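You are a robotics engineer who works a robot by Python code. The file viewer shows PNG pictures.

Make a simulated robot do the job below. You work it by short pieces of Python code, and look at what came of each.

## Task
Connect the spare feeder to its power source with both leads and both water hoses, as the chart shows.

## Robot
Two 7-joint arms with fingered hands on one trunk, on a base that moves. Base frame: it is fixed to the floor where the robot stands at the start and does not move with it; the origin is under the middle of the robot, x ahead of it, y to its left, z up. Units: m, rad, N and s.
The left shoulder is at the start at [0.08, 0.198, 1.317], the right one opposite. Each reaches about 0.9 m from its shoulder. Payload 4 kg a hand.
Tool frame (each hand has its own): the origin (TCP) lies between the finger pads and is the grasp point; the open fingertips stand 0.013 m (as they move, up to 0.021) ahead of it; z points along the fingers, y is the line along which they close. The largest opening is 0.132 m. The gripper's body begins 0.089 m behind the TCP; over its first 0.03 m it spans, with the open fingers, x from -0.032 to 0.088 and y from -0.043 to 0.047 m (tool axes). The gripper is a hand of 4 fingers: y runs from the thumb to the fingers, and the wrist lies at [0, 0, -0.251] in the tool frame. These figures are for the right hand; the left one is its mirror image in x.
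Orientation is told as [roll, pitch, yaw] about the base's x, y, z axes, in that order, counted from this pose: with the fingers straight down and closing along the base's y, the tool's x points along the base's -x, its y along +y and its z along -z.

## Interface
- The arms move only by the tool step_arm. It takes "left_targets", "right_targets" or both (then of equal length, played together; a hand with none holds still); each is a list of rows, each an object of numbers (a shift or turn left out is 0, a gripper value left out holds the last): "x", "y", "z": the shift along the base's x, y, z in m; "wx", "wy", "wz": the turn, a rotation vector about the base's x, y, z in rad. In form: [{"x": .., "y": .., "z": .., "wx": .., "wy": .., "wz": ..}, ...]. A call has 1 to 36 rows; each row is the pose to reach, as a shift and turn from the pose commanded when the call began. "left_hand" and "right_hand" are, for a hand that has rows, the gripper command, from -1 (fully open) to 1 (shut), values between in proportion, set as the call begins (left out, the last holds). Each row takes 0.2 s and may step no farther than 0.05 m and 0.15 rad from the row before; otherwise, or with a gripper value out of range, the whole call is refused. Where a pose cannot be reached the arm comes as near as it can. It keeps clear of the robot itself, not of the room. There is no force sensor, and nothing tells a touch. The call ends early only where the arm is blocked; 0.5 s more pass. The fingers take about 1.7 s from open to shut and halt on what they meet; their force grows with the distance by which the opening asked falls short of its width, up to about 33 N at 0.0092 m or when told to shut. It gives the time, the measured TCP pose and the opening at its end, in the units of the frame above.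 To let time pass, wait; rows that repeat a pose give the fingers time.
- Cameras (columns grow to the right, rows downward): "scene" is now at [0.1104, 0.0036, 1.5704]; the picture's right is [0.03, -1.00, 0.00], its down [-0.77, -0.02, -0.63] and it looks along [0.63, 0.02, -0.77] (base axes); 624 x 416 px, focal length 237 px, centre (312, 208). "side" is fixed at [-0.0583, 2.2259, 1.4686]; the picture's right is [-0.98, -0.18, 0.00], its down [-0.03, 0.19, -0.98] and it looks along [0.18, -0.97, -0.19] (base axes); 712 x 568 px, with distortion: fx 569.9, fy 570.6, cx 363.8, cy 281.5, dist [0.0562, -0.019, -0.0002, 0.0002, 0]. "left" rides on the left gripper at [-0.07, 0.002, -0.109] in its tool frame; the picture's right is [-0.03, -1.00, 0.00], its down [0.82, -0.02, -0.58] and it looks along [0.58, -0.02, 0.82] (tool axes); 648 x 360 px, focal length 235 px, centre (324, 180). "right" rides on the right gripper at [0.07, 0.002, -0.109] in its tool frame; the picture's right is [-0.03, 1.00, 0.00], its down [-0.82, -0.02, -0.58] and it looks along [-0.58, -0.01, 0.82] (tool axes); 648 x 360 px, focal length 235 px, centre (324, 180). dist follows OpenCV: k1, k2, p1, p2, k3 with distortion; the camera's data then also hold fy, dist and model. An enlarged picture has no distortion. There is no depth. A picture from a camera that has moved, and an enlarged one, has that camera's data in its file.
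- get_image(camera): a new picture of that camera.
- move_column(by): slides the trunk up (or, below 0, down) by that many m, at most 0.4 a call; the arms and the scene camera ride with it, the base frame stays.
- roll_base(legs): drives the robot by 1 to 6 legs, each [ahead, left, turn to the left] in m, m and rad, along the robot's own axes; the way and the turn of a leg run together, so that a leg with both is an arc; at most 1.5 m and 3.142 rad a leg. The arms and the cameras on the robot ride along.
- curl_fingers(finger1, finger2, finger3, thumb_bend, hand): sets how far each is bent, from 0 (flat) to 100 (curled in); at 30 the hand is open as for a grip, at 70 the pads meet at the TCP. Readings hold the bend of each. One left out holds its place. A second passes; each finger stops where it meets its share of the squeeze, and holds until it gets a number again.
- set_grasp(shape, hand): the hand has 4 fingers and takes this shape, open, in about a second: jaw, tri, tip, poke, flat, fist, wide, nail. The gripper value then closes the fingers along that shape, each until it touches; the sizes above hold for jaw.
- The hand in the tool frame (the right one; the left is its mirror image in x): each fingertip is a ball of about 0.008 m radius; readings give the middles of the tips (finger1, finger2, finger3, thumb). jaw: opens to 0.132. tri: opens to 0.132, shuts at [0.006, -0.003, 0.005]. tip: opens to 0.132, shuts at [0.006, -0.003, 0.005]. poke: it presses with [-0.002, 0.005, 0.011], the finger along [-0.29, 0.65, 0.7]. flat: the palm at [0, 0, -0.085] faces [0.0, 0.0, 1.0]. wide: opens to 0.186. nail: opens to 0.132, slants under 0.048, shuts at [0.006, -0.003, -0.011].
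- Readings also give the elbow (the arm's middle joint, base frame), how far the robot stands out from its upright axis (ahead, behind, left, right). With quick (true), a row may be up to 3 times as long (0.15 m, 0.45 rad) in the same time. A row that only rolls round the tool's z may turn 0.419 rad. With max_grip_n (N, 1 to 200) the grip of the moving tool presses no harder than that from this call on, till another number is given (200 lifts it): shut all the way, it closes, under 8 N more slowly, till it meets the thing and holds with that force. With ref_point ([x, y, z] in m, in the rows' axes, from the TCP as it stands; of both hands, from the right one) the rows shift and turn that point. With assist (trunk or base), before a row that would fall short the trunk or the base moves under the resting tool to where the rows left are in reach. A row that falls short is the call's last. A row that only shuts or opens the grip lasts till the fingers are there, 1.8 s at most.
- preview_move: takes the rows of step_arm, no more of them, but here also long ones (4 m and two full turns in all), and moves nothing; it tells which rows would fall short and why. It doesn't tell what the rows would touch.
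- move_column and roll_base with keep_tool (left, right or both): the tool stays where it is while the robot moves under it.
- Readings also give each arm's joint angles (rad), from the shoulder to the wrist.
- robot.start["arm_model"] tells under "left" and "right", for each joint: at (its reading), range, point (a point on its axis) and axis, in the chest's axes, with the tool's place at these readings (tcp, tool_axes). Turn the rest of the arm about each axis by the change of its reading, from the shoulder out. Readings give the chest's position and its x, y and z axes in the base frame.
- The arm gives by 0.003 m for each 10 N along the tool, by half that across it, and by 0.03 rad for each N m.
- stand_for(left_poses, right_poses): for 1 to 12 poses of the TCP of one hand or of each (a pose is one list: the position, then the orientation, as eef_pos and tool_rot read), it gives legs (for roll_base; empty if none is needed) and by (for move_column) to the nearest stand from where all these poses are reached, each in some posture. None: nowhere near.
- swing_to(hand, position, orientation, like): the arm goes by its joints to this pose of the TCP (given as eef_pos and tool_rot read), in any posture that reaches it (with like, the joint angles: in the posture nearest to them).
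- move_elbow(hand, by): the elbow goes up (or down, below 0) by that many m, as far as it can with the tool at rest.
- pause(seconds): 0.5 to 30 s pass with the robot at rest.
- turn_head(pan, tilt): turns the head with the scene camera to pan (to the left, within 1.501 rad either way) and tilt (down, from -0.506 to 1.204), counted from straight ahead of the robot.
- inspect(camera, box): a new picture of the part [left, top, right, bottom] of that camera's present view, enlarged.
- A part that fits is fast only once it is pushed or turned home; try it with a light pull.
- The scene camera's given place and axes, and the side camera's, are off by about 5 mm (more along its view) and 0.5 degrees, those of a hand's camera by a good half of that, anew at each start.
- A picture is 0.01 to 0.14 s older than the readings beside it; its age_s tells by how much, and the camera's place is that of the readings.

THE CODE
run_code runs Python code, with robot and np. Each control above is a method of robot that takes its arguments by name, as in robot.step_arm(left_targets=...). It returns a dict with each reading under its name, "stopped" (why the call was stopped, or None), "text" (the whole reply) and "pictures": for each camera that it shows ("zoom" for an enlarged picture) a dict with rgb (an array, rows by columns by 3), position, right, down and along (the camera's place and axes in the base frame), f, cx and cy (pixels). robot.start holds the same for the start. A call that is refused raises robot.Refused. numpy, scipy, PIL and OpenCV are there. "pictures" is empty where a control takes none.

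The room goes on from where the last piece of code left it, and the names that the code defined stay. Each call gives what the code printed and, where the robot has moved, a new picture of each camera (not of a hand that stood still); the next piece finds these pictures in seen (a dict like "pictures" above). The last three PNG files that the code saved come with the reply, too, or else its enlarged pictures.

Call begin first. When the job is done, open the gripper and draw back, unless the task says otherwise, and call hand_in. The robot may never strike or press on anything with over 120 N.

Request:
begin()

```text
The code runs in /workdir/runs/start0.
time: 0.0
left_eef_pos: [0.3763, 0.4614, 0.9772]
left_tool_rot: [0.0, 0.0, -0.002]
left_gripper_width: 0.1317
left_shape: jaw
left_bend: [30.0, 30.0, 30.0, 30.0]
left_fingertips: [[-0.0176, 0.0739, 0.0044], [0.018, 0.0738, 0.0044], [0.0183, -0.0746, 0.005], [-0.0179, -0.0741, 0.0049]]
left_joint angles: [0.73, -0.34, 1.449, 0.951, 1.847, 2.861, 2.69]
left_elbow: [0.1605, 0.2684, 1.1184]
right_eef_pos: [0.3611, -0.1428, 0.9761]
right_tool_rot: [0.0, -0.003, -0.001]
right_gripper_width: 0.132
right_shape: jaw
right_bend: [30.0, 30.0, 30.0, 30.0]
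right_fingertips: [[0.0183, 0.074, 0.005], [-0.0172, 0.0736, 0.0039], [-0.0185, -0.0744, 0.0056], [0.0178, -0.0741, 0.0043]]
right_joint angles: [-0.188, -0.96, 1.66, 1.363, 1.847, 2.861, 0.464]
right_elbow: [0.08, -0.1996, 1.115]
trunk travel left (down, up): [-0.727, 0.113]
robot x, y, heading: [-0.0026, 0.0001, 0.003]
stands out: [0.472, 0.275, 0.546, 0.285]
chest position: [0.0022, 0.0019, 1.3156]
chest axes: [[1.0, 0.0, -0.0012], [0.0, 1.0, -0.0007], [0.0012, 0.0007, 1.0]]
head pan, tilt: [0.031, 0.883]
at 0 s; pictures: scene, right, left, side
```

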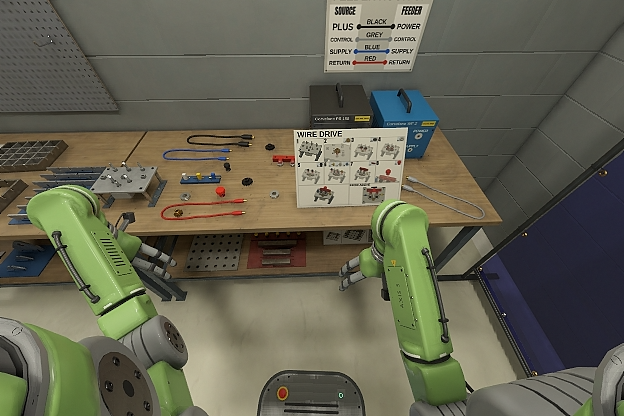

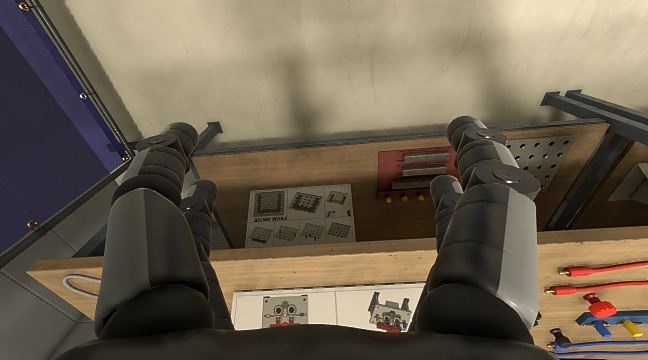

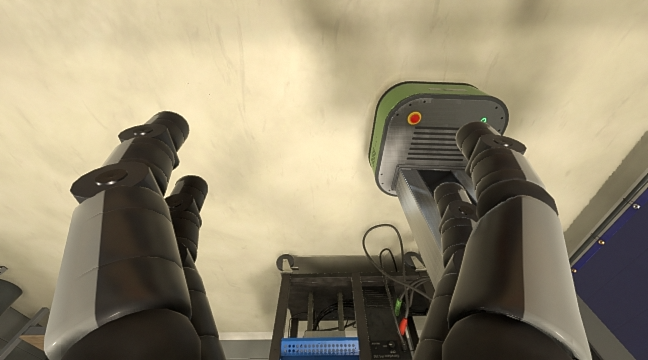

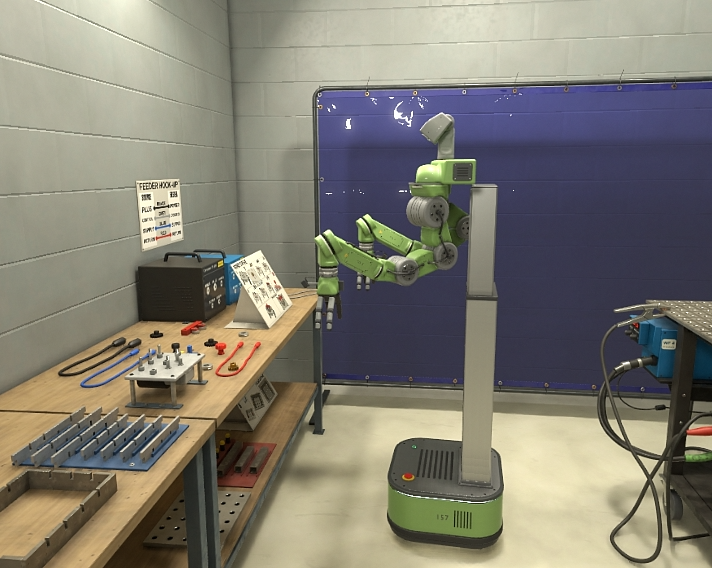

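```python
from PIL import Image
import cv2, json
def save(p, name):
    Image.fromarray(np.asarray(p['rgb'] if isinstance(p,dict) else p).astype(np.uint8)).save(name)
print(robot.start.keys())
print(robot.start['arm_model'])
r=robot.inspect(camera='scene', box=[300,0,450,100]); save(r['pictures']['zoom'],'a.png')
r=robot.inspect(camera='scene', box=[280,70,510,230]); save(r['pictures']['zoom'],'b.png')
r=robot.inspect(camera='side', box=[120,220,320,360]); save(r['pictures']['zoom'],'c.png')
print(r['text'])
print({k:v for k,v in r['pictures']['zoom'].items() if k!='rgb'})
```

```text
dict_keys(['stopped', 'text', 'time', 'left_eef_pos', 'left_tool_rot', 'left_gripper_width', 'left_shape', 'left_bend', 'left_fingertips', 'left_joint angles', 'left_elbow', 'right_eef_pos', 'right_tool_rot', 'right_gripper_width', 'right_shape', 'right_bend', 'right_fingertips', 'right_joint angles', 'right_elbow', 'trunk travel left (down, up)', 'robot x, y, heading', 'stands out', 'chest position', 'chest axes', 'head pan, tilt', 'pictures', 'arm_model'])
{'left': {'at': [0.72885, -0.34069, 1.44932, 0.9519, 1.84708, 2.8599, 2.68903], 'range': [[-1.8675, 1.8675], [-1.15192, 2.16421], [-0.45379, 1.65806], [0.03491, 2.56563], [-2.86234, 2.86234], [-2.86234, 2.86234], [-3.00197, 3.00197]], 'point': [[0.0784, 0.1966, 0.1004], [0.0785, 0.1966, 0.0004], [0.0368, 0.1594, -0.158], [0.161, 0.2702, -0.2004], [0.2378, 0.3389, -0.1861], [0.3743, 0.4608, -0.0883], [0.3744, 0.4608, -0.1583]], 'axis': [[-0.0012, -0.0007, 1.0], [0.6661, -0.7459, 0.0003], [0.6661, -0.7459, 0.0003], [0.6661, -0.7459, 0.0003], [-0.6577, -0.5875, -0.4716], [-0.7795, -0.3791, 0.4987], [-0.0015, -0.0008, 1.0]], 'slides': [False, False, False, False, False, False, False], 'tcp': [0.3747, 0.461, -0.3396], 'tool_axes': [[-1.0, -0.0001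, -0.0015], [-0.0001, 1.0, 0.0008], [0.0015, 0.0008, -1.0]]}, 'right': {'at': [-0.18762, -0.95993, 1.65998, 1.3631, 1.84726, 2.86007, 0.46426], 'range': [[-1.8675, 1.8675], [-1.15192, 2.16421], [-0.45379, 1.65806], [0.03491, 2.56563], [-2.86234, 2.86234], [-2.86234, 2.86234], [-3.00197, 3.00197]], 'point': [[0.0784, -0.1985, 0.1001], [0.0785, -0.1984, 0.0001], [-0.0566, -0.224, -0.0964], [0.0769, -0.1986, -0.2015], [0.1782, -0.1794, -0.1869], [0.3577, -0.1453, -0.0886], [0.358, -0.1452, -0.1586]], 'axis': [[0.0012, 0.0007, -1.0], [0.1866, -0.9824, -0.0004], [0.1866, -0.9824, -0.0004], [0.1866, -0.9824, -0.0004], [0.8651, 0.1641, 0.4739], [0.7764, 0.3882, -0.4964], [0.0041, 0.0015, -1.0]], 'slides': [False, False, False, False, False, False, False], 'tcp': [0.3587, -0.145, -0.3399], 'tool_axes': [[-1.0, 0.0002, -0.0041], [0.0002, 1.0, 0.0015], [0.0041, 0.0015, -1.0]]}}
3.60 times; it has an f, cx and cy of its own
{'position': array([-0.0583,  2.2259,  1.4686]), 'right': array([-0.9839, -0.179 ,  0.    ]), 'down': array([-0.0345,  0.1899, -0.9812]), 'along': array([ 0.1756, -0.9654, -0.193 ]), 'f': 2051.2, 'cx': 869.2, 'cy': 254.9, 'age_s': 0.042}
at 0 s; pictures: a.png, b.png, c.png
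```

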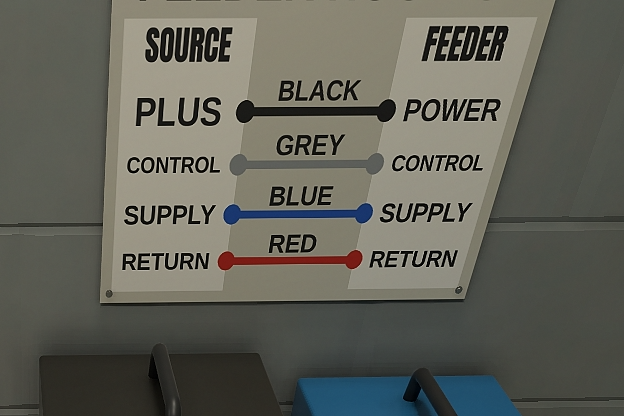

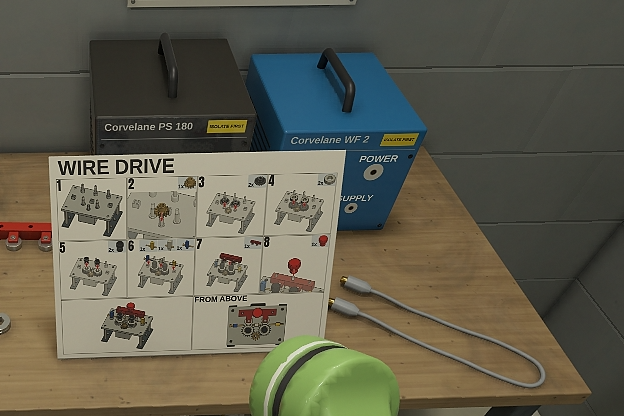

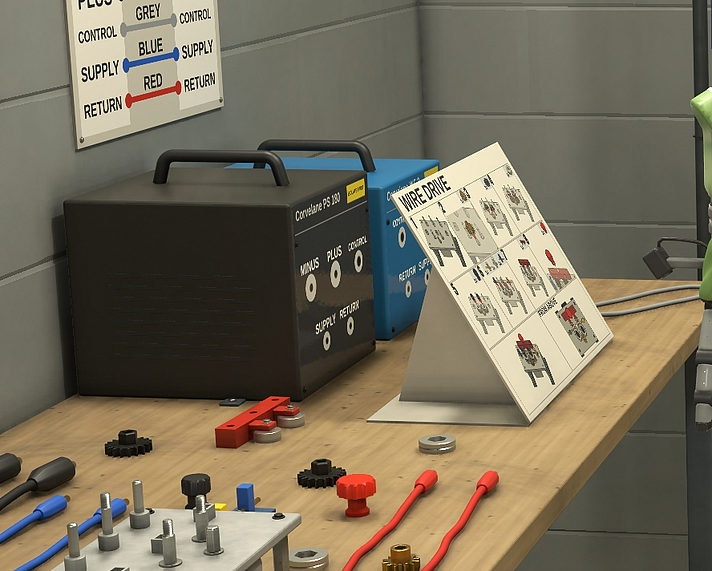

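```python
r=robot.inspect(camera='scene', box=[150,120,300,230]); save(r['pictures']['zoom'],'a.png')
r=robot.inspect(camera='side', box=[40,290,280,420]); save(r['pictures']['zoom'],'b.png')
r=robot.inspect(camera='side', box=[180,230,310,340]); save(r['pictures']['zoom'],'c.png')
S0=robot.start['pictures']
for c in S0: print(c,{k:v for k,v in S0[c].items() if k!='rgb'})
```

```text
scene {'position': array([0.1104, 0.0036, 1.5704]), 'right': array([ 3.170e-02, -9.995e-01,  6.000e-04]), 'down': array([-0.7735, -0.0249, -0.6334]), 'along': array([ 0.6331,  0.0196, -0.7739]), 'f': 236.6, 'cx': 312.0, 'cy': 208.0, 'age_s': 0.05}
right {'position': array([ 0.2923, -0.1427,  1.0846]), 'right': array([ 2.570e-02,  9.997e-01, -9.000e-04]), 'down': array([ 0.815 , -0.0203,  0.579 ]), 'along': array([ 0.5788, -0.0156, -0.8153]), 'f': 234.6, 'cx': 324.0, 'cy': 180.0, 'age_s': 0.028}
left {'position': array([0.4461, 0.4642, 1.0849]), 'right': array([ 2.530e-02, -9.997e-01,  1.000e-04]), 'down': array([-0.8162, -0.0205,  0.5775]), 'along': array([-0.5773, -0.0147, -0.8164]), 'f': 234.6, 'cx': 324.0, 'cy': 180.0, 'age_s': 0.044}
side {'position': array([-0.0583,  2.2259,  1.4686]), 'right': array([-0.9839, -0.179 ,  0.    ]), 'down': array([-0.0345,  0.1899, -0.9812]), 'along': array([ 0.1756, -0.9654, -0.193 ]), 'f': 569.9, 'cx': 363.8, 'cy': 281.5, 'fy': 570.6, 'dist': array([ 0.0562, -0.019 , -0.0002,  0.0002,  0.    ]), 'model': 'radial', 'age_s': 0.042}
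at 0 s; pictures: a.png, b.png, c.png
```

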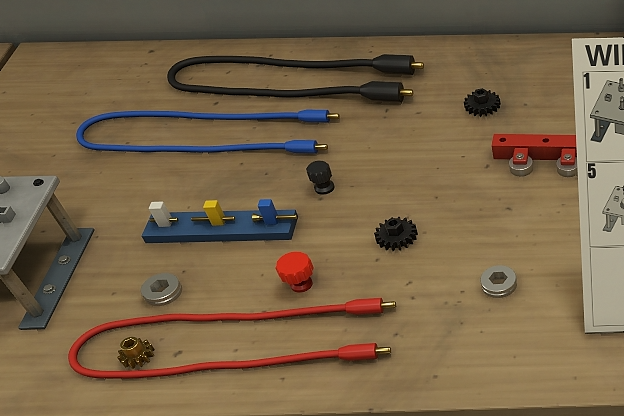

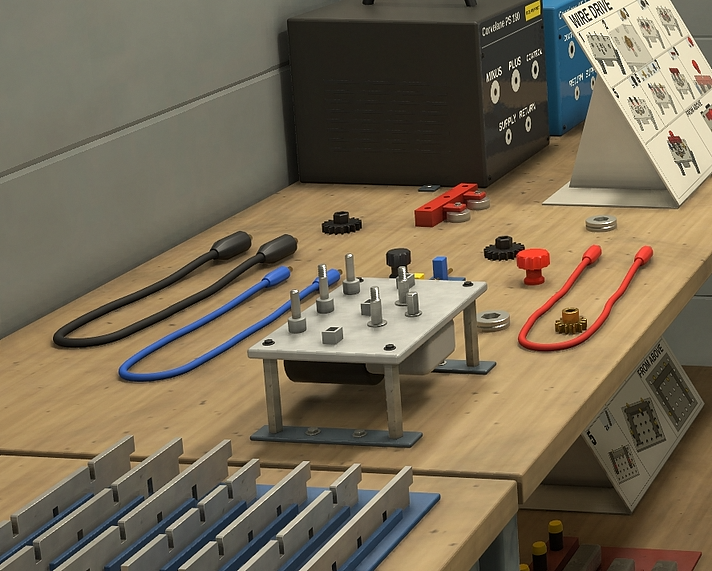

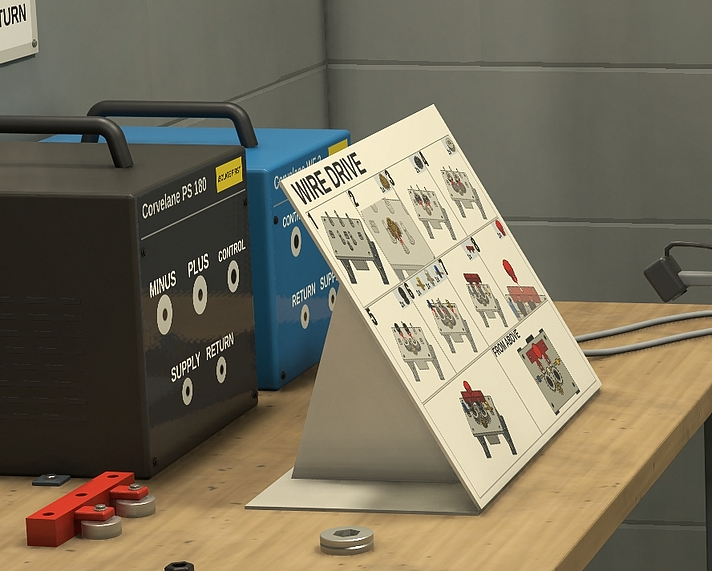

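```python
import time
np.set_printoptions(precision=4, suppress=True, linewidth=150)
def ray(p,u,v):
    if 'dist' in p and p.get('dist') is not None:
        K=np.array([[p['f'],0,p['cx']],[0,p.get('fy',p['f']),p['cy']],[0,0,1.]])
        xy=cv2.undistortPoints(np.array([[[u,v]]],float),K,np.array(p['dist']))[0,0]
    else:
        xy=((u-p['cx'])/p['f'],(v-p['cy'])/p['f'])
    d=np.array(p['along'])+xy[0]*np.array(p['right'])+xy[1]*np.array(p['down'])
    return np.array(p['position']), d/np.linalg.norm(d)
def tri(*rays):
    A=np.zeros((3,3));b=np.zeros(3)
    for o,d in rays:
        M=np.eye(3)-np.outer(d,d);A+=M;b+=M@o
    X=np.linalg.solve(A,b)
    return X,[float(np.round(np.linalg.norm((np.eye(3)-np.outer(d,d))@(X-o)),4)) for o,d in rays]
def onz(p,u,v,z):
    o,d=ray(p,u,v); return o+d*(z-o[2])/d[2]
def onplane(p,u,v,P,n):
    o,d=ray(p,u,v); return o+d*np.dot(np.array(P)-o,n)/np.dot(d,n)
def proj(p,X):
    d=np.array(X)-np.array(p['position'])
    z=d@p['along']; return np.array([p['cx']+p['f']*(d@p['right'])/z, p['cy']+p.get('fy',p['f'])*(d@p['down'])/z])
def zoom(cam,box,name=None):
    r=robot.inspect(camera=cam, box=[int(b) for b in box]); p=r['pictures']['zoom']
    if name: save(p,name)
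    return p
zA=zoom('scene',[280,70,510,230]); zC=zoom('side',[180,230,310,340]); zL=zoom('scene',[150,120,300,230]); zB=zoom('side',[40,290,280,420])
print('card TL',tri(ray(zA,49,156),ray(zC,281,180)))
print('card TR',tri(ray(zA,346,150),ray(zC,434,104)))
print('card BL',tri(ray(zA,58,358),ray(zC,481,509)))
print('card BR',tri(ray(zA,324,349),ray(zC,602,386)))
print('src top FL',tri(ray(zA,92,119),ray(zC,137,195)))
print('src top FR',tri(ray(zA,253,115),ray(zC,245,146)))
print('feed top FR',tri(ray(zA,427,129),ray(zC,350,130)))
print('washer',tri(ray(zL,498,277),ray(zB,601,219)))
print('red tip1',tri(ray(zL,381,304),ray(zB,596,248)))
print('red tip2',tri(ray(zL,376,351),ray(zB,647,249)))
print('gear',tri(ray(zL,482,94),ray(zB,341,213)))
```

```text
card TL (array([0.8708, 0.0934, 1.0892]), [0.0034, 0.0034])
card TR (array([ 0.9008, -0.3238,  1.0895]), [0.0044, 0.0044])
card BL (array([0.7202, 0.0824, 0.8303]), [0.0036, 0.0036])
card BR (array([ 0.7518, -0.3365,  0.8302]), [0.0033, 0.0033])
src top FL (array([1.0178, 0.0389, 1.0632]), [0.0039, 0.0039])
src top FR (array([ 1.0382, -0.2161,  1.0634]), [0.0041, 0.0041])
feed top FR (array([ 1.058 , -0.5079,  1.034 ]), [0.0047, 0.0047])
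washer (array([0.7905, 0.1852, 0.8367]), [0.0034, 0.0034])
red tip1 (array([0.747 , 0.3076, 0.8368]), [0.0039, 0.0039])
red tip2 (array([0.6836, 0.2993, 0.8362]), [0.0047, 0.0047])
gear (array([1.1193, 0.25  , 0.8445]), [0.0049, 0.0049])
at 0 s; pictures: 009_zoom.png, 010_zoom.png, 011_zoom.png
```

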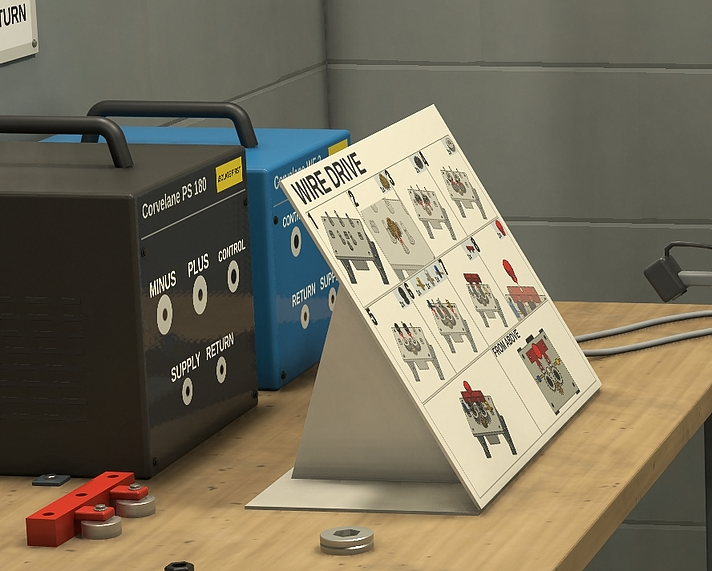

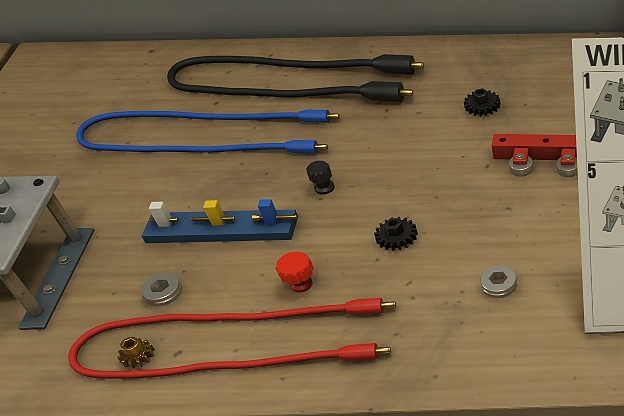

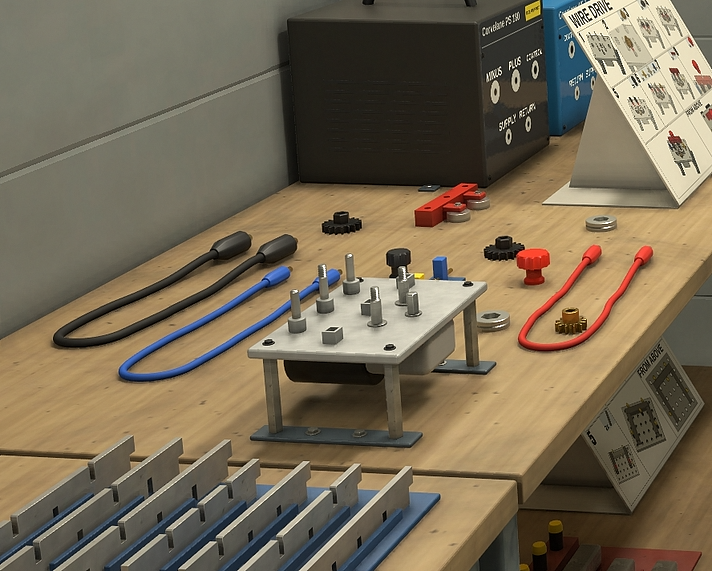

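```python
sc=S0['scene']; sd=S0['side']
for uv in [(0,236),(250,227),(502,222),(460,128),(148,131)]:
    print(uv,onz(sc,*uv,0.825))
zS=zoom('side',[180,370,520,568],'a.png')
zT=zoom('scene',[150,210,480,416],'b.png')
zK=zoom('side',[195,255,255,315],'c.png')
```

```text
(0, 236) [0.5488 1.1745 0.825 ]
(250, 227) [0.6188 0.2562 0.825 ]
(502, 222) [ 0.6737 -0.7175  0.825 ]
(460, 128) [ 1.329  -0.7922  0.825 ]
(148, 131) [1.2424 0.9488 0.825 ]
at 0 s; pictures: a.png, b.png, c.png
```

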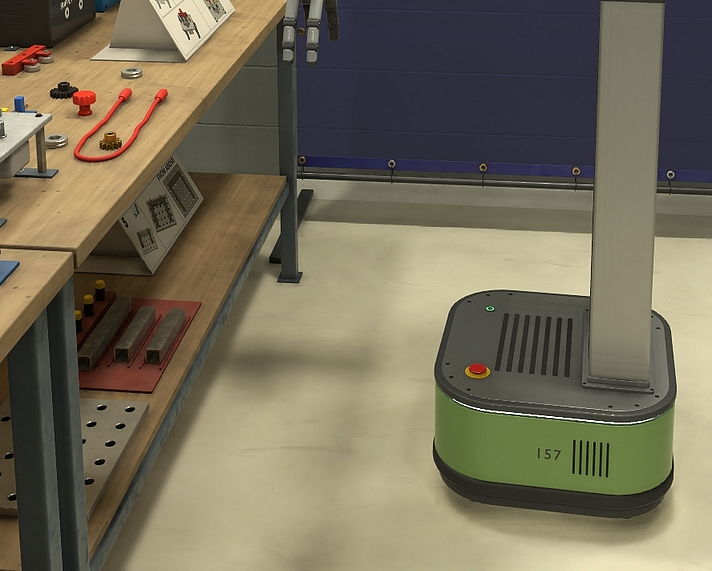

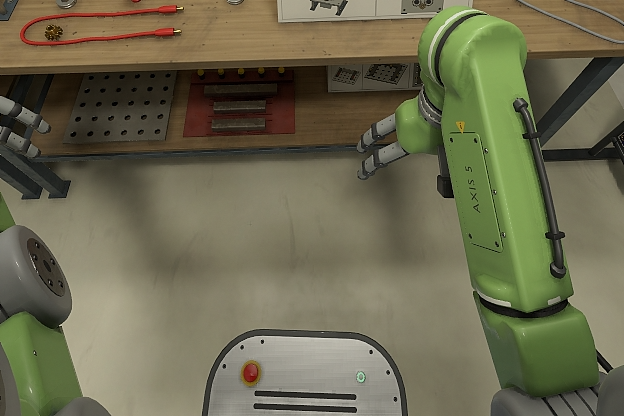

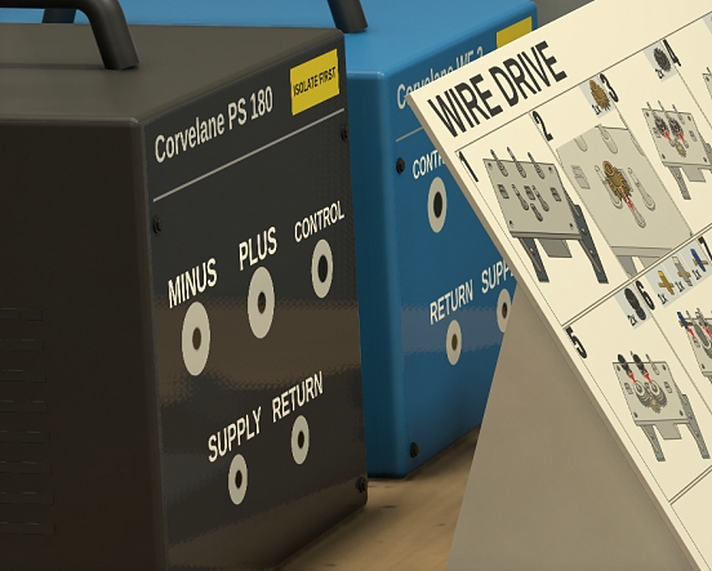

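```python
P0=np.array([1.0178,0.0389,1.0632]); n=np.array([np.cos(0.07),np.sin(0.07),0])
for nm,uv in dict(minus=(196,339),plus=(261,302),control=(322,269),supply=(238,479),ret=(300,440),botL=(163,568),botR=(367,505)).items():
    print(nm,onplane(zK,*uv,P0,n))
P1=np.array([1.058,-0.5079,1.034])
for nm,uv in dict(control=(437,205),ret=(454,342),supply=(505,311),topL=(385,70),botL=(405,475)).items():
    print('F',nm,onplane(zK,*uv,P1,n))
print('F power',onplane(zA,373,172,P1,n),'supply',onplane(zA,351,208,P1,n))
# shelf: red mat corner
print('mat corner',tri(ray(zT,184,137),ray(zS,152,393)), tri(ray(zT,295,133),ray(zS,201,302)))
print('estop',tri(ray(zT,250,372),ray(zS,478,367)))
print('shelf edge',onz(zT,200,153,0.35),onz(zT,340,148,0.35))
for uv in [(245,507),(293,478),(455,483),(481,515)]: print(uv,onz(zC,*uv,0.829))
from scipy.spatial.transform import Rotation as Rot
AM=robot.start['arm_model']
def fk(hand,q,chest=None,caxes=None):
    m=AM[hand]; R=np.eye(3); t=np.zeros(3); pts=[]
    for i in range(7):
        p=R@np.array(m['point'][i])+t; a=R@np.array(m['axis'][i]); a/=np.linalg.norm(a)
        pts.append(p)
        Ri=Rot.from_rotvec(a*(q[i]-m['at'][i])).as_matrix()
        R=Ri@R; t=Ri@(t-p)+p
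    tcp=R@np.array(m['tcp'])+t; T=R@np.array(m['tool_axes']).T
    pts.append(tcp); pts=np.array(pts)
    if chest is not None:
        C=np.array(caxes).T; pts=pts@C.T+np.array(chest); T=C@T
    return pts,T
st=robot.start
print(fk('right',st['right_joint angles'],st['chest position'],st['chest axes']))
```

```text
minus [ 1.0205 -0.      0.9602]
plus [ 1.0261 -0.0801  0.9607]
control [ 1.0317 -0.1599  0.9603]
supply [ 1.0234 -0.0408  0.8859]
ret [ 1.029  -0.1203  0.8858]
botL [1.0169 0.0517 0.8676]
botR [ 1.0349 -0.205   0.8335]
F control [ 1.0455 -0.3299  0.9595]
F ret [ 1.0467 -0.3463  0.8849]
F supply [ 1.0524 -0.4279  0.8843]
F topL [ 1.0409 -0.2635  1.0396]
F botL [ 1.041  -0.2652  0.8341]
F power [ 1.0538 -0.4483  0.9488] supply [ 1.0528 -0.4342  0.8732]
mat corner (array([0.6905, 0.3909, 0.3081]), [0.0041, 0.0041]) (array([0.713 , 0.0565, 0.3126]), [0.0049, 0.0049])
estop (array([0.1389, 0.1328, 0.2714]), [0.0028, 0.0028])
shelf edge [0.62   0.3217 0.35  ] [ 0.6477 -0.0768  0.35  ]
(245, 507) [0.9134 0.0984 0.829 ]
(293, 478) [0.911 0.009 0.829]
(455, 483) [0.7746 0.     0.829 ]
(481, 515) [0.7216 0.0869 0.829 ]
(array([[ 0.0807, -0.1965,  1.4157],
       [ 0.0807, -0.1965,  1.3157],
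       [-0.0545, -0.2222,  1.2194],
       [ 0.0788, -0.1968,  1.1141],
       [ 0.1802, -0.1776,  1.1286],
       [ 0.3598, -0.1434,  1.2266],
       [ 0.36  , -0.1433,  1.1566],
       [ 0.3604, -0.1431,  0.9753]]), array([[-1.    ,  0.0001,  0.0024],
       [ 0.0001,  1.    ,  0.0013],
       [-0.0024,  0.0013, -1.    ]]))
at 0 s; pictures: none, as the robot has not moved
```

```python
r=robot.move_column(by=0.11)
print(r['text'])
zH=zoom('side',[280,170,420,310],'a.png')
```

```text
time: 1.8
left_eef_pos: [0.3781, 0.462, 1.084]
left_tool_rot: [0.0, 0.002, -0.002]
left_gripper_width: 0.1317
left_shape: jaw
left_bend: [30.0, 30.0, 30.0, 30.0]
left_fingertips: [[-0.0176, 0.0739, 0.0044], [0.018, 0.0738, 0.0044], [0.0183, -0.0746, 0.005], [-0.0179, -0.0741, 0.0049]]
left_joint angles: [0.728, -0.342, 1.463, 0.939, 1.848, 2.857, 2.691]
left_elbow: [0.1643, 0.2712, 1.2276]
right_eef_pos: [0.3621, -0.1444, 1.0858]
right_tool_rot: [0.0, -0.001, -0.001]
right_gripper_width: 0.132
right_shape: jaw
right_bend: [30.0, 30.0, 30.0, 30.0]
right_fingertips: [[0.0183, 0.074, 0.005], [-0.0172, 0.0736, 0.0039], [-0.0185, -0.0744, 0.0056], [0.0178, -0.0741, 0.0043]]
right_joint angles: [-0.188, -0.965, 1.676, 1.353, 1.845, 2.862, 0.463]
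right_elbow: [0.0815, -0.1971, 1.2272]
trunk travel left (down, up): [-0.837, 0.003]
robot x, y, heading: [-0.0026, 0.0001, 0.003]
stands out: [0.472, 0.275, 0.546, 0.285]
chest position: [0.0013, 0.0008, 1.4251]
chest axes: [[1.0, 0.0, -0.0013], [0.0, 1.0, -0.0007], [0.0013, 0.0007, 1.0]]
head pan, tilt: [0.031, 0.883]
at 2 s; pictures: scene, right, left, side, a.png
```

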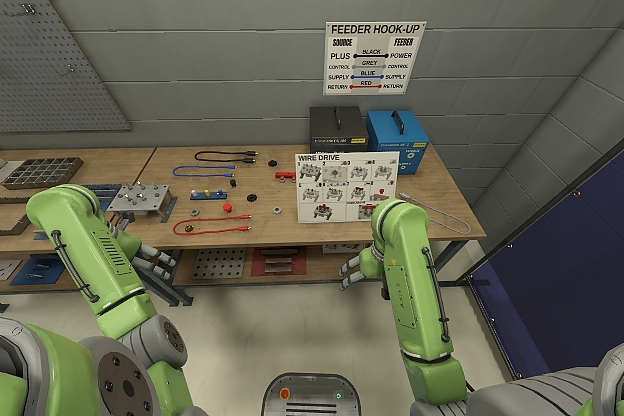

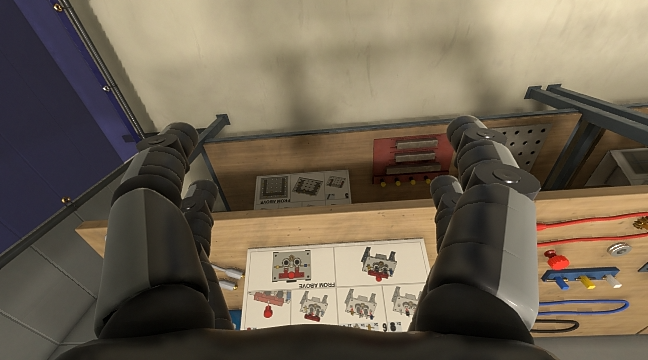

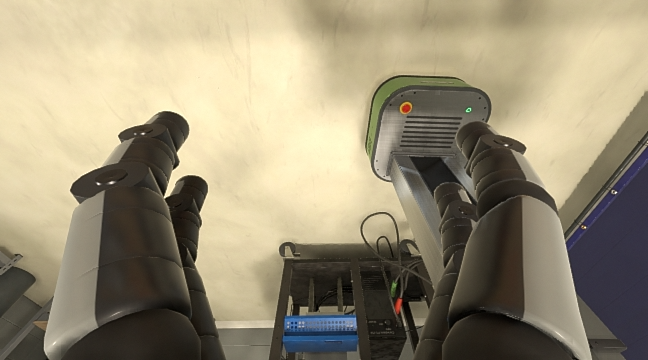

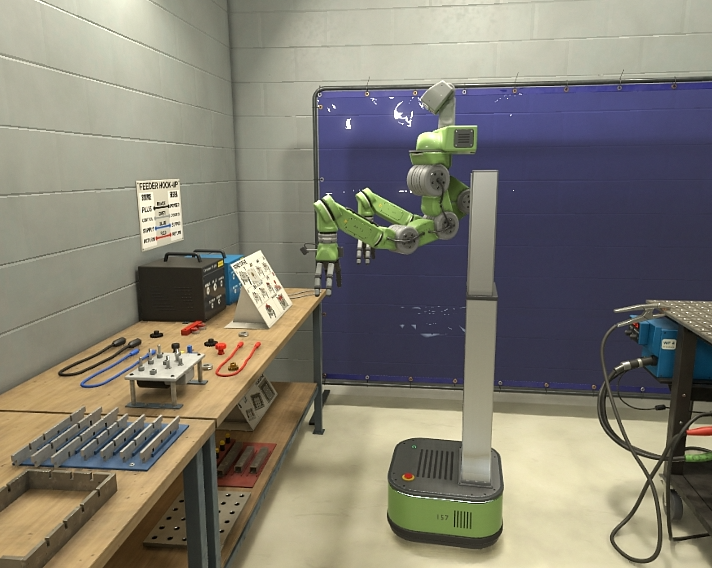

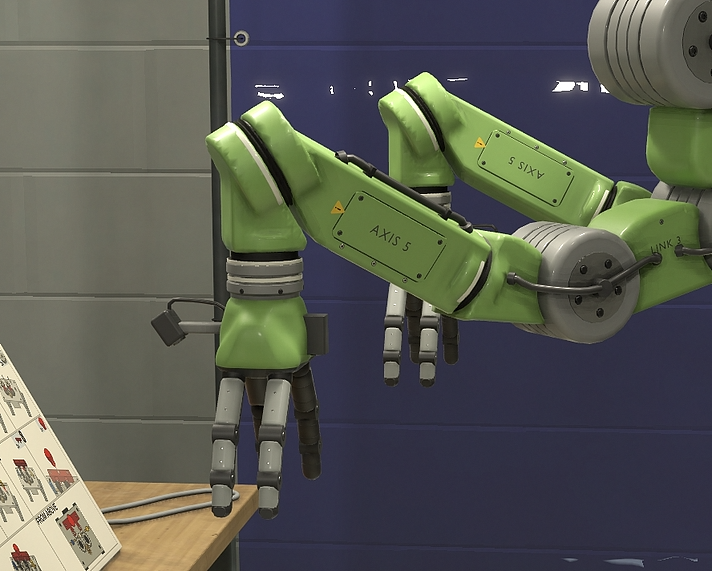

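```python
R0=np.diag([-1.,1,-1])
def Rof(rpy): return Rot.from_euler('xyz',rpy).as_matrix()@R0
def rpyof(R): return Rot.from_matrix(R@R0.T).as_euler('xyz')
LAST={'r':r}
def upd(r):
    LAST['r']=r
    if r.get('stopped'): print('STOPPED:',r['stopped'])
    return r
def pose(h,r=None):
    r=r or LAST['r']; return np.array(r[h+'_eef_pos']), Rof(r[h+'_tool_rot'])
def show(r=None):
    r=r or LAST['r']
    for h in ('left','right'):
        print(h,r[h+'_eef_pos'],r[h+'_tool_rot'],'w',r[h+'_gripper_width'],'q',r[h+'_joint angles'])
    print('base',r['robot x, y, heading'],'chest',r['chest position'],'t',r['time'])
def rows_for(h,wps,step=0.025,astep=0.1,n=None):
    # wps: list of (pos,R) absolute; returns rows relative to the present pose
    p0,Ra=pose(h); rows=[]; pp,Rp=p0,Ra
    for k,(p,R) in enumerate(wps):
        p=np.array(p,float); R=Rp if R is None else R
        rv=Rot.from_matrix(R@Rp.T).as_rotvec()
        m=n[k] if n else max(1,int(np.ceil(max(np.linalg.norm(p-pp)/step,np.linalg.norm(rv)/astep))))
        for i in range(1,m+1):
            pi=pp+(p-pp)*i/m; Ri=Rot.from_rotvec(rv*i/m).as_matrix()@Rp
            w=Rot.from_matrix(Ri@Ra.T).as_rotvec(); d=pi-p0
            rows.append(dict(x=float(d[0]),y=float(d[1]),z=float(d[2]),wx=float(w[0]),wy=float(w[1]),wz=float(w[2])))
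        pp,Rp=p,R
    return rows
def nrows(h,p,R,step,astep):
    p0,Ra=pose(h); R=Ra if R is None else R
    return max(1,int(np.ceil(max(np.linalg.norm(np.array(p)-p0)/step,Rot.from_matrix(R@Ra.T).magnitude()/astep))))
def go(left=None,right=None,step=0.025,astep=0.1,**kw):
    # left/right: (pos,R) absolute, straight line, both together
    T={h:v for h,v in (('left',left),('right',right)) if v is not None}
    while True:
        m=max(nrows(h,v[0],v[1],step,astep) for h,v in T.items())
        a={h+'_targets':rows_for(h,[v],n=[m])[:36] for h,v in T.items()}
        r=upd(robot.step_arm(**a,**kw))
        if m<=36 or r.get('stopped'): break
    for h,v in T.items():
        p,R=pose(h); e=p-np.array(v[0]); ea=0 if v[1] is None else Rot.from_matrix(R@v[1].T).magnitude()
        if np.linalg.norm(e)>0.003 or ea>0.03: print(h,'off by',e,round(ea,3))
    return r
r=upd(robot.roll_base(legs=[[0.30,0.0,0.06]]))
print(r['text'])
r=upd(robot.turn_head(pan=0.0,tilt=0.9))
```

```text
time: 4.8
left_eef_pos: [0.66, 0.4942, 1.0851]
left_tool_rot: [0.0, 0.003, 0.058]
left_gripper_width: 0.1317
left_shape: jaw
left_bend: [30.0, 30.0, 30.0, 30.0]
left_fingertips: [[-0.0176, 0.0739, 0.0044], [0.018, 0.0738, 0.0044], [0.0183, -0.0746, 0.005], [-0.0179, -0.0741, 0.0049]]
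left_joint angles: [0.73, -0.344, 1.468, 0.935, 1.847, 2.859, 2.688]
left_elbow: [0.4551, 0.289, 1.226]
right_eef_pos: [0.6799, -0.112, 1.0861]
right_tool_rot: [0.0, 0.001, 0.058]
right_gripper_width: 0.132
right_shape: jaw
right_bend: [30.0, 30.0, 30.0, 30.0]
right_fingertips: [[0.0183, 0.074, 0.005], [-0.0172, 0.0736, 0.0039], [-0.0185, -0.0744, 0.0056], [0.0178, -0.0741, 0.0043]]
right_joint angles: [-0.188, -0.969, 1.679, 1.353, 1.845, 2.862, 0.463]
right_elbow: [0.3994, -0.1853, 1.2256]
trunk travel left (down, up): [-0.834, 0.006]
robot x, y, heading: [0.3099, 0.0096, 0.064]
stands out: [0.473, 0.275, 0.546, 0.285]
chest position: [0.3122, 0.0102, 1.4249]
chest axes: [[0.9982, 0.0594, -0.0021], [-0.0594, 0.9982, -0.0007], [0.002, 0.0008, 1.0]]
head pan, tilt: [0.031, 0.883]
at 6 s; pictures: scene, right, left, side
```

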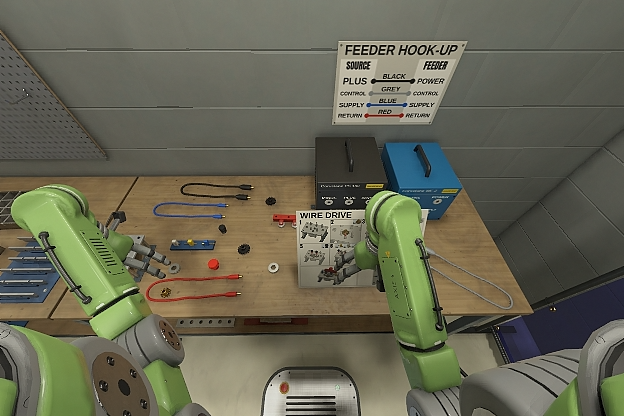

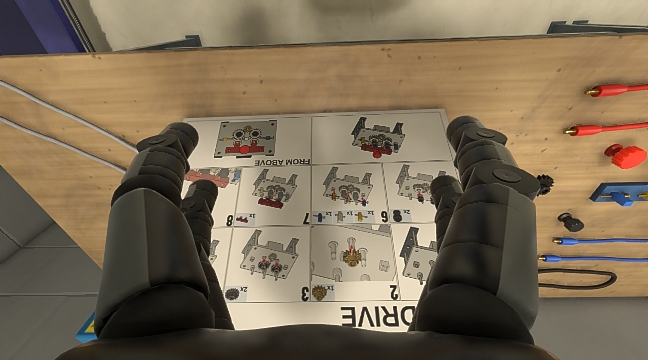

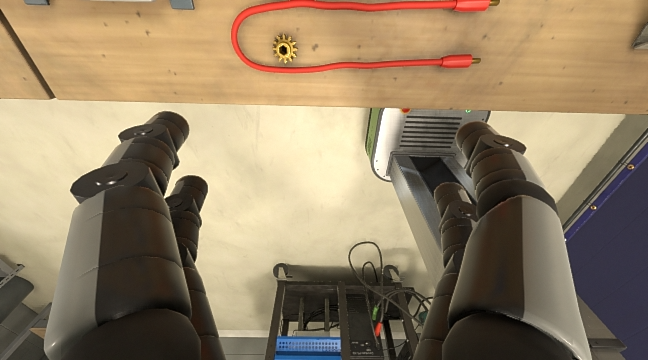

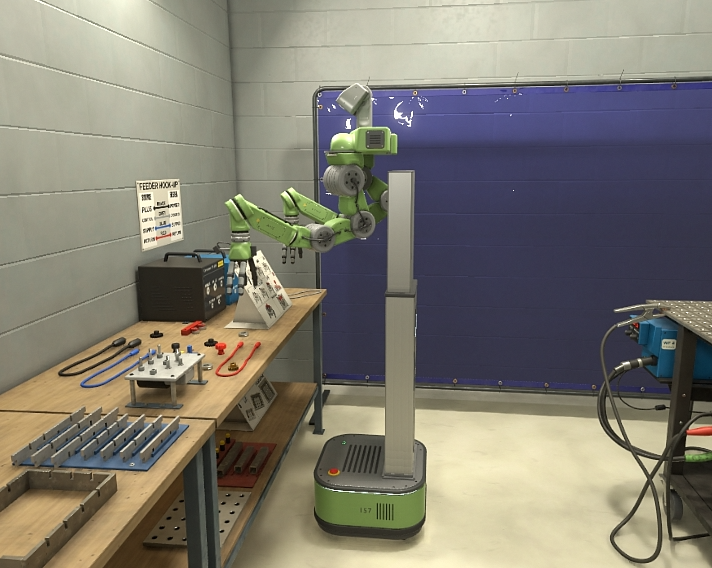

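```python
YAW=0.065
def prev(h,wps):
    r=robot.preview_move(**{h+'_targets':rows_for(h,wps,step=0.5,astep=1.0)}); print(r['text']); return r
Rd=Rof([0,0,YAW])
_=prev('right',[([0.68,-0.112,1.2],Rd),([0.93,-0.15,1.2],Rd)])
_=prev('right',[([0.68,-0.112,1.2],Rd),([0.93,-0.15,1.2],Rd),([0.99,-0.12,0.886],Rd)])
_=prev('right',[([0.68,-0.112,1.2],Rd),([0.93,-0.15,1.2],Rd),([1.02,-0.43,0.886],Rd)])
```

```text
right hand would fall short: row 1, 2 (row 1: joint 3, 6 at its end (1 is at the shoulder); short by 0.114 m and 0.0 rad; another posture of the arm reaches the last pose; with assist the robot looks for a place from which the rows are in reach)
right fingertips at the last pose, as now bent (base frame): [[0.908, -0.078, 1.195], [0.943, -0.076, 1.195], [0.953, -0.224, 1.195], [0.917, -0.226, 1.195]]
right hand would fall short: row 1, 2, 3 (row 1: joint 3, 6 at its end (1 is at the shoulder); short by 0.114 m and 0.0 rad; the last pose is in reach with the trunk moved by -0.05 m; with assist the robot looks for a place from which the rows are in reach)
right fingertips at the last pose, as now bent (base frame): [[0.968, -0.048, 0.881], [1.003, -0.046, 0.881], [1.013, -0.194, 0.881], [0.977, -0.196, 0.881]]
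right hand would fall short: row 1, 2, 3 (row 1: joint 3, 6 at its end (1 is at the shoulder); short by 0.114 m and 0.0 rad; no clear posture reaches the last pose from here; it does with the base 0.1 m ahead and 0.0 to the left and the trunk moved by -0.15; with assist the robot looks for a place from which the rows are in reach)
right fingertips at the last pose, as now bent (base frame): [[0.998, -0.358, 0.881], [1.033, -0.356, 0.881], [1.043, -0.504, 0.881], [1.007, -0.506, 0.881]]
at 6 s; pictures: scene, side
```

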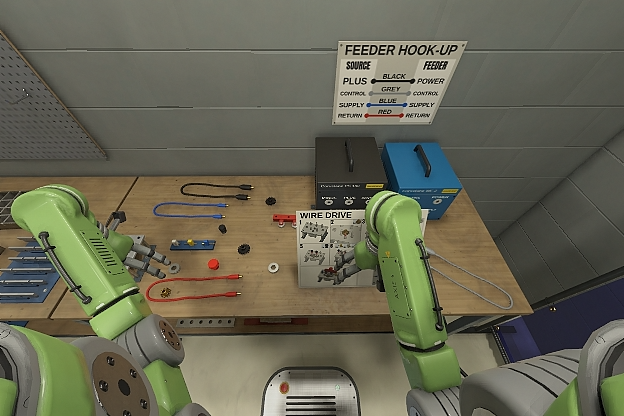

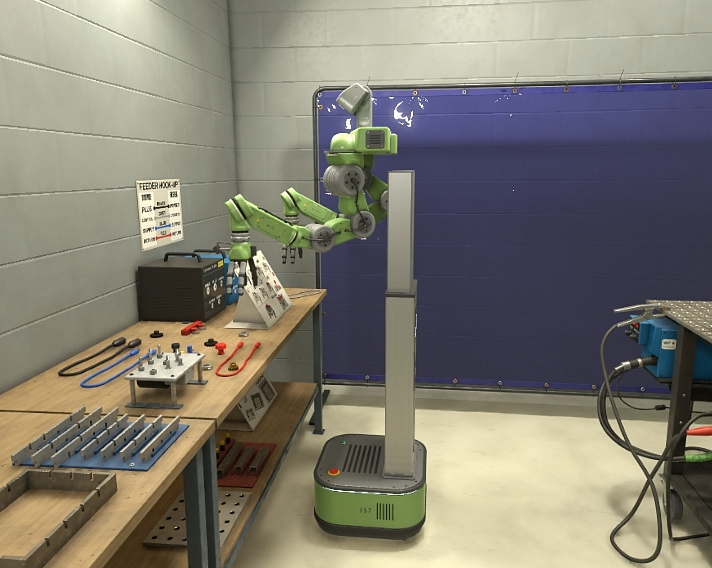

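```python
from scipy.optimize import least_squares
def chest(r=None):
    r=r or LAST['r']; return np.array(r['chest position']), np.array(r['chest axes'])
def mkchest(x,y,z,h):
    c,s=np.cos(h),np.sin(h); return np.array([x,y,z]), np.array([[c,s,0],[-s,c,0],[0,0,1]])
def ik(h,p,R,q0=None,ch=None,w=1e-3,margin=0.02):
    ch=ch or chest(); rg=np.array(AM[h]['range']); lo=rg[:,0]+margin; hi=rg[:,1]-margin
    q0=np.array(LAST['r'][h+'_joint angles'] if q0 is None else q0,float); q0=np.clip(q0,lo+1e-4,hi-1e-4)
    def f(q):
        pts,T=fk(h,q,*ch)
        return np.r_[pts[-1]-p,0.3*Rot.from_matrix(T@R.T).as_rotvec(),w*(q-q0)]
    s=least_squares(f,q0,bounds=(lo,hi),max_nfev=60)
    e=f(s.x); return s.x,np.linalg.norm(e[:3]),np.linalg.norm(e[3:6])/0.3
# planar reach of the wrist
m=AM['right']; P=np.array(m['point'])
L2=np.linalg.norm(P[2]-P[1]);L3=np.linalg.norm(P[3]-P[2]);print(L2,L3,np.linalg.norm(P[5]-P[3]),np.linalg.norm(P[4]-P[3]))
pts,T=fk('right',[0,0,0,0,0,0,0]);print(pts,T)
pts,T=fk('left',[0,0,0,0,0,0,0]);print(pts,T)
for z in (0.84,0.886,0.96,1.05,1.12,1.16,1.2,1.25,1.3):
    s=''
    for x in np.arange(0.65,1.11,0.05):
        q,e,ea=ik('right',np.array([x,-0.17,z]),Rd,q0=[0,0.5,0.5,0.5,1.0,1.9,0.5])
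        s+=' %.2f:%s'%(x,'ok' if e<0.002 and ea<0.01 else '--')
    print(z,s)
```

```text
0.16798696377993144 0.17179470306153213 0.3073043117172293 0.10413207959125757
[[ 0.0784 -0.1985  0.1001]
 [ 0.0785 -0.1984  0.0001]
 [ 0.0787 -0.1983 -0.1679]
 [ 0.1149 -0.1982 -0.3358]
 [ 0.079  -0.1981 -0.4336]
 [ 0.0792 -0.1981 -0.6411]
 [ 0.0793 -0.198  -0.7111]
 [ 0.0794 -0.1979 -0.8924]] [[-0.0003  1.      0.0013]
 [ 1.      0.0003  0.0006]
 [ 0.0006  0.0013 -1.    ]]
[[ 0.0784  0.1966  0.1004]
 [ 0.0785  0.1966  0.0004]
 [ 0.0787  0.1968 -0.1676]
 [ 0.1149  0.1969 -0.3355]
 [ 0.0791  0.197  -0.4331]
 [ 0.0793  0.1972 -0.6406]
 [ 0.0794  0.1972 -0.7106]
 [ 0.0797  0.1973 -0.8919]] [[-0.0002  1.      0.0012]
 [ 1.      0.0002  0.0007]
 [ 0.0007  0.0012 -1.    ]]
0.84  0.65:ok 0.70:ok 0.75:ok 0.80:ok 0.85:ok 0.90:ok 0.95:ok 1.00:-- 1.05:-- 1.10:--
0.886  0.65:ok 0.70:ok 0.75:ok 0.80:ok 0.85:ok 0.90:ok 0.95:ok 1.00:-- 1.05:-- 1.10:--
0.96  0.65:ok 0.70:ok 0.75:ok 0.80:ok 0.85:ok 0.90:ok 0.95:ok 1.00:ok 1.05:-- 1.10:--
1.05  0.65:ok 0.70:ok 0.75:ok 0.80:ok 0.85:ok 0.90:ok 0.95:ok 1.00:ok 1.05:-- 1.10:--
1.12  0.65:-- 0.70:-- 0.75:-- 0.80:-- 0.85:ok 0.90:ok 0.95:ok 1.00:ok 1.05:-- 1.10:--
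1.16  0.65:-- 0.70:-- 0.75:-- 0.80:-- 0.85:ok 0.90:ok 0.95:ok 1.00:ok 1.05:ok 1.10:--
1.2  0.65:-- 0.70:-- 0.75:-- 0.80:-- 0.85:-- 0.90:ok 0.95:ok 1.00:ok 1.05:ok 1.10:--
1.25  0.65:-- 0.70:-- 0.75:-- 0.80:-- 0.85:-- 0.90:-- 0.95:ok 1.00:ok 1.05:-- 1.10:--
1.3  0.65:-- 0.70:-- 0.75:-- 0.80:-- 0.85:-- 0.90:-- 0.95:-- 1.00:ok 1.05:-- 1.10:--
at 6 s; pictures: none, as the robot has not moved
```

```python
def path(h,wps,step=0.025,astep=0.1,**kw):
    rows=rows_for(h,wps,step,astep)
    assert len(rows)<=36,len(rows)
    pr=robot.preview_move(**{h+'_targets':rows})
    if 'short' in pr['text']:
        print('PREVIEW:',pr['text']); return None
    r=upd(robot.step_arm(**{h+'_targets':rows},**kw)); return r
r=path('right',[([0.78,-0.13,1.17],Rof([0,-0.5,YAW])),([0.92,-0.15,1.2],Rof([0,-0.3,YAW])),([0.98,-0.16,1.2],Rd)])
show()
```

```text
left [0.6582, 0.4934, 1.0863] [0.001, 0.002, 0.058] w 0.1317 q [0.733, -0.353, 1.471, 0.942, 1.85, 2.859, 2.686]
right [0.9816, -0.161, 1.2006] [0.001, 0.005, 0.063] w 0.132 q [0.023, 0.796, 0.876, 0.323, 2.037, 2.653, 0.436]
base [0.3098, 0.0096, 0.064] chest [0.3133, 0.0099, 1.4252] t 9.4
at 9 s; pictures: scene, right, side
```

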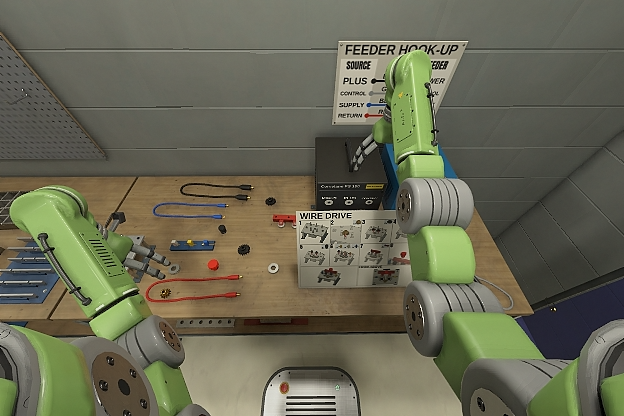

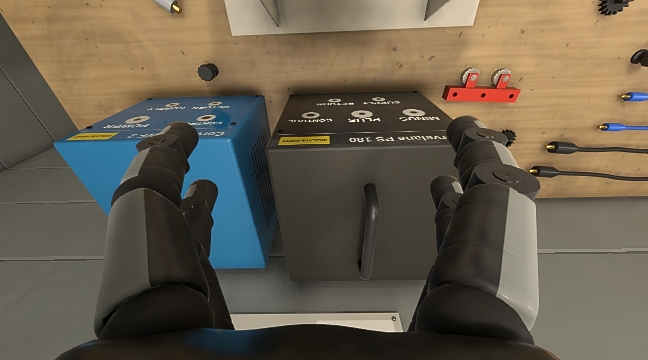

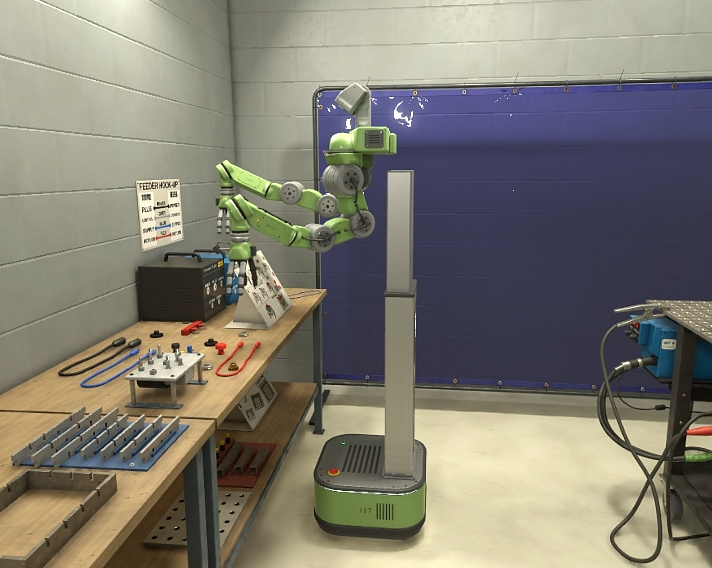

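```python
V1=seen['right']
print({k:v for k,v in V1.items() if k!='rgb'})
z1=zoom('right',[130,0,330,140],'a.png')
z2=zoom('right',[270,0,520,160],'b.png')
z3=zoom('right',[520,70,648,190],'c.png')
```

```text
{'position': array([ 0.9123, -0.1641,  1.3072]), 'right': array([-0.0381,  0.9993,  0.0008]), 'down': array([0.8177, 0.0308, 0.5749]), 'along': array([ 0.5744,  0.0225, -0.8182]), 'f': 234.6, 'cx': 324.0, 'cy': 180.0, 'age_s': 0.045}
at 9 s; pictures: a.png, b.png, c.png
```

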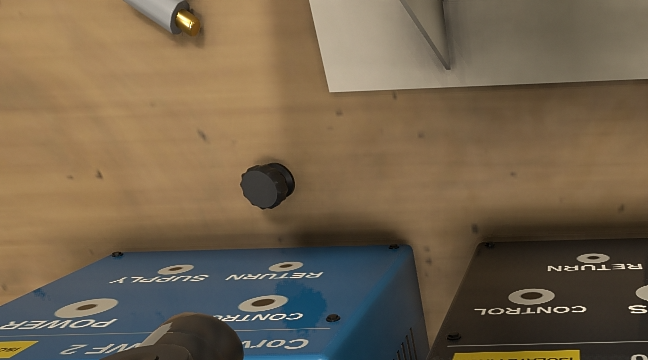

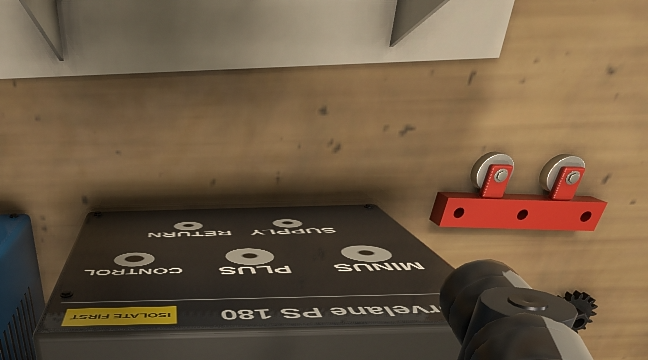

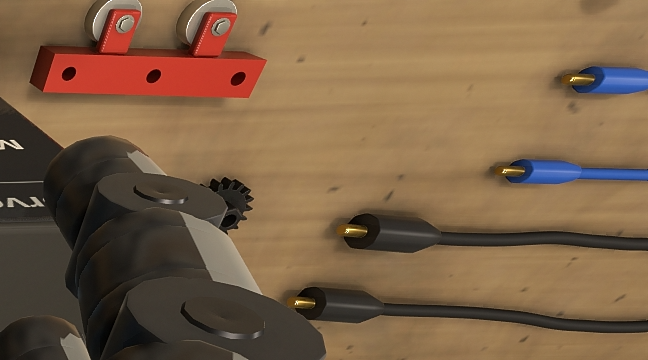

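```python
TZ=0.825
print('plate BR',onz(z1,329,92,0.829),'gusset R',onz(z1,449,69,0.829))
print('plate BL',onz(z2,500,58,0.829),'gusset L',onz(z2,391,45,0.829))
print('knob top',onz(z1,262,186,0.855),'knob foot',onz(z1,277,178,0.828))
print('grey tip',onz(z1,193,27,0.837))
print('src bottom',onz(z2,88,211,0.83),onz(z2,378,205,0.83))
print('feed bottom',onz(z1,112,251,0.83),onz(z1,412,245,0.83))
for nm,uv,h in [('blue1 tip',(566,80),.008),('blue2 tip',(496,171),.008),('blue2 front',(517,171),.008),('blue2 end',(580,173),.008),('blk1 tip',(340,231),.014),('blk1 front',(362,232),.014),('blk1 end',(440,238),.014),('blk2 tip',(289,303),.014),('blk2 end',(384,310),.014)]:
    print(nm,onz(z3,*uv,TZ+h))
r=path('right',[([0.92,-0.44,1.17],Rd)])
V2=r['pictures'] if r else None
show()
```

```text
plate BR [ 0.9477 -0.3226  0.829 ] gusset R [ 0.9315 -0.2406  0.829 ]
plate BL [0.9174 0.091  0.829 ] gusset L [0.9125 0.0062 0.829 ]
knob top [ 1.0035 -0.3708  0.855 ] knob foot [ 1.0031 -0.3708  0.828 ]
grey tip [ 0.915  -0.3992  0.837 ]
src bottom [ 1.0418 -0.2258  0.83  ] [1.0271 0.0274 0.83  ]
feed bottom [ 1.06 -0.51  0.83] [ 1.0466 -0.2772  0.83  ]
blue1 tip [1.0218 0.4279 0.833 ]
blue2 tip [1.0852 0.4265 0.833 ]
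blue2 front [1.0846 0.4415 0.833 ]
blue2 end [1.0844 0.4875 0.833 ]
blk1 tip [1.133  0.3367 0.839 ]
blk1 front [1.1332 0.3535 0.839 ]
blk1 end [1.1359 0.4146 0.839 ]
blk2 tip [1.1966 0.3331 0.839 ]
blk2 end [1.2003 0.4125 0.839 ]
left [0.658, 0.4913, 1.0865] [0.001, 0.002, 0.058] w 0.1317 q [0.731, -0.347, 1.456, 0.951, 1.854, 2.854, 2.693]
right [0.9199, -0.4424, 1.1722] [-0.001, -0.007, 0.065] w 0.132 q [0.524, 0.728, 0.902, 0.305, 2.161, 2.498, 0.059]
base [0.3098, 0.0096, 0.064] chest [0.3112, 0.008, 1.4277] t 12.9
at 13 s; pictures: scene, right, side
```

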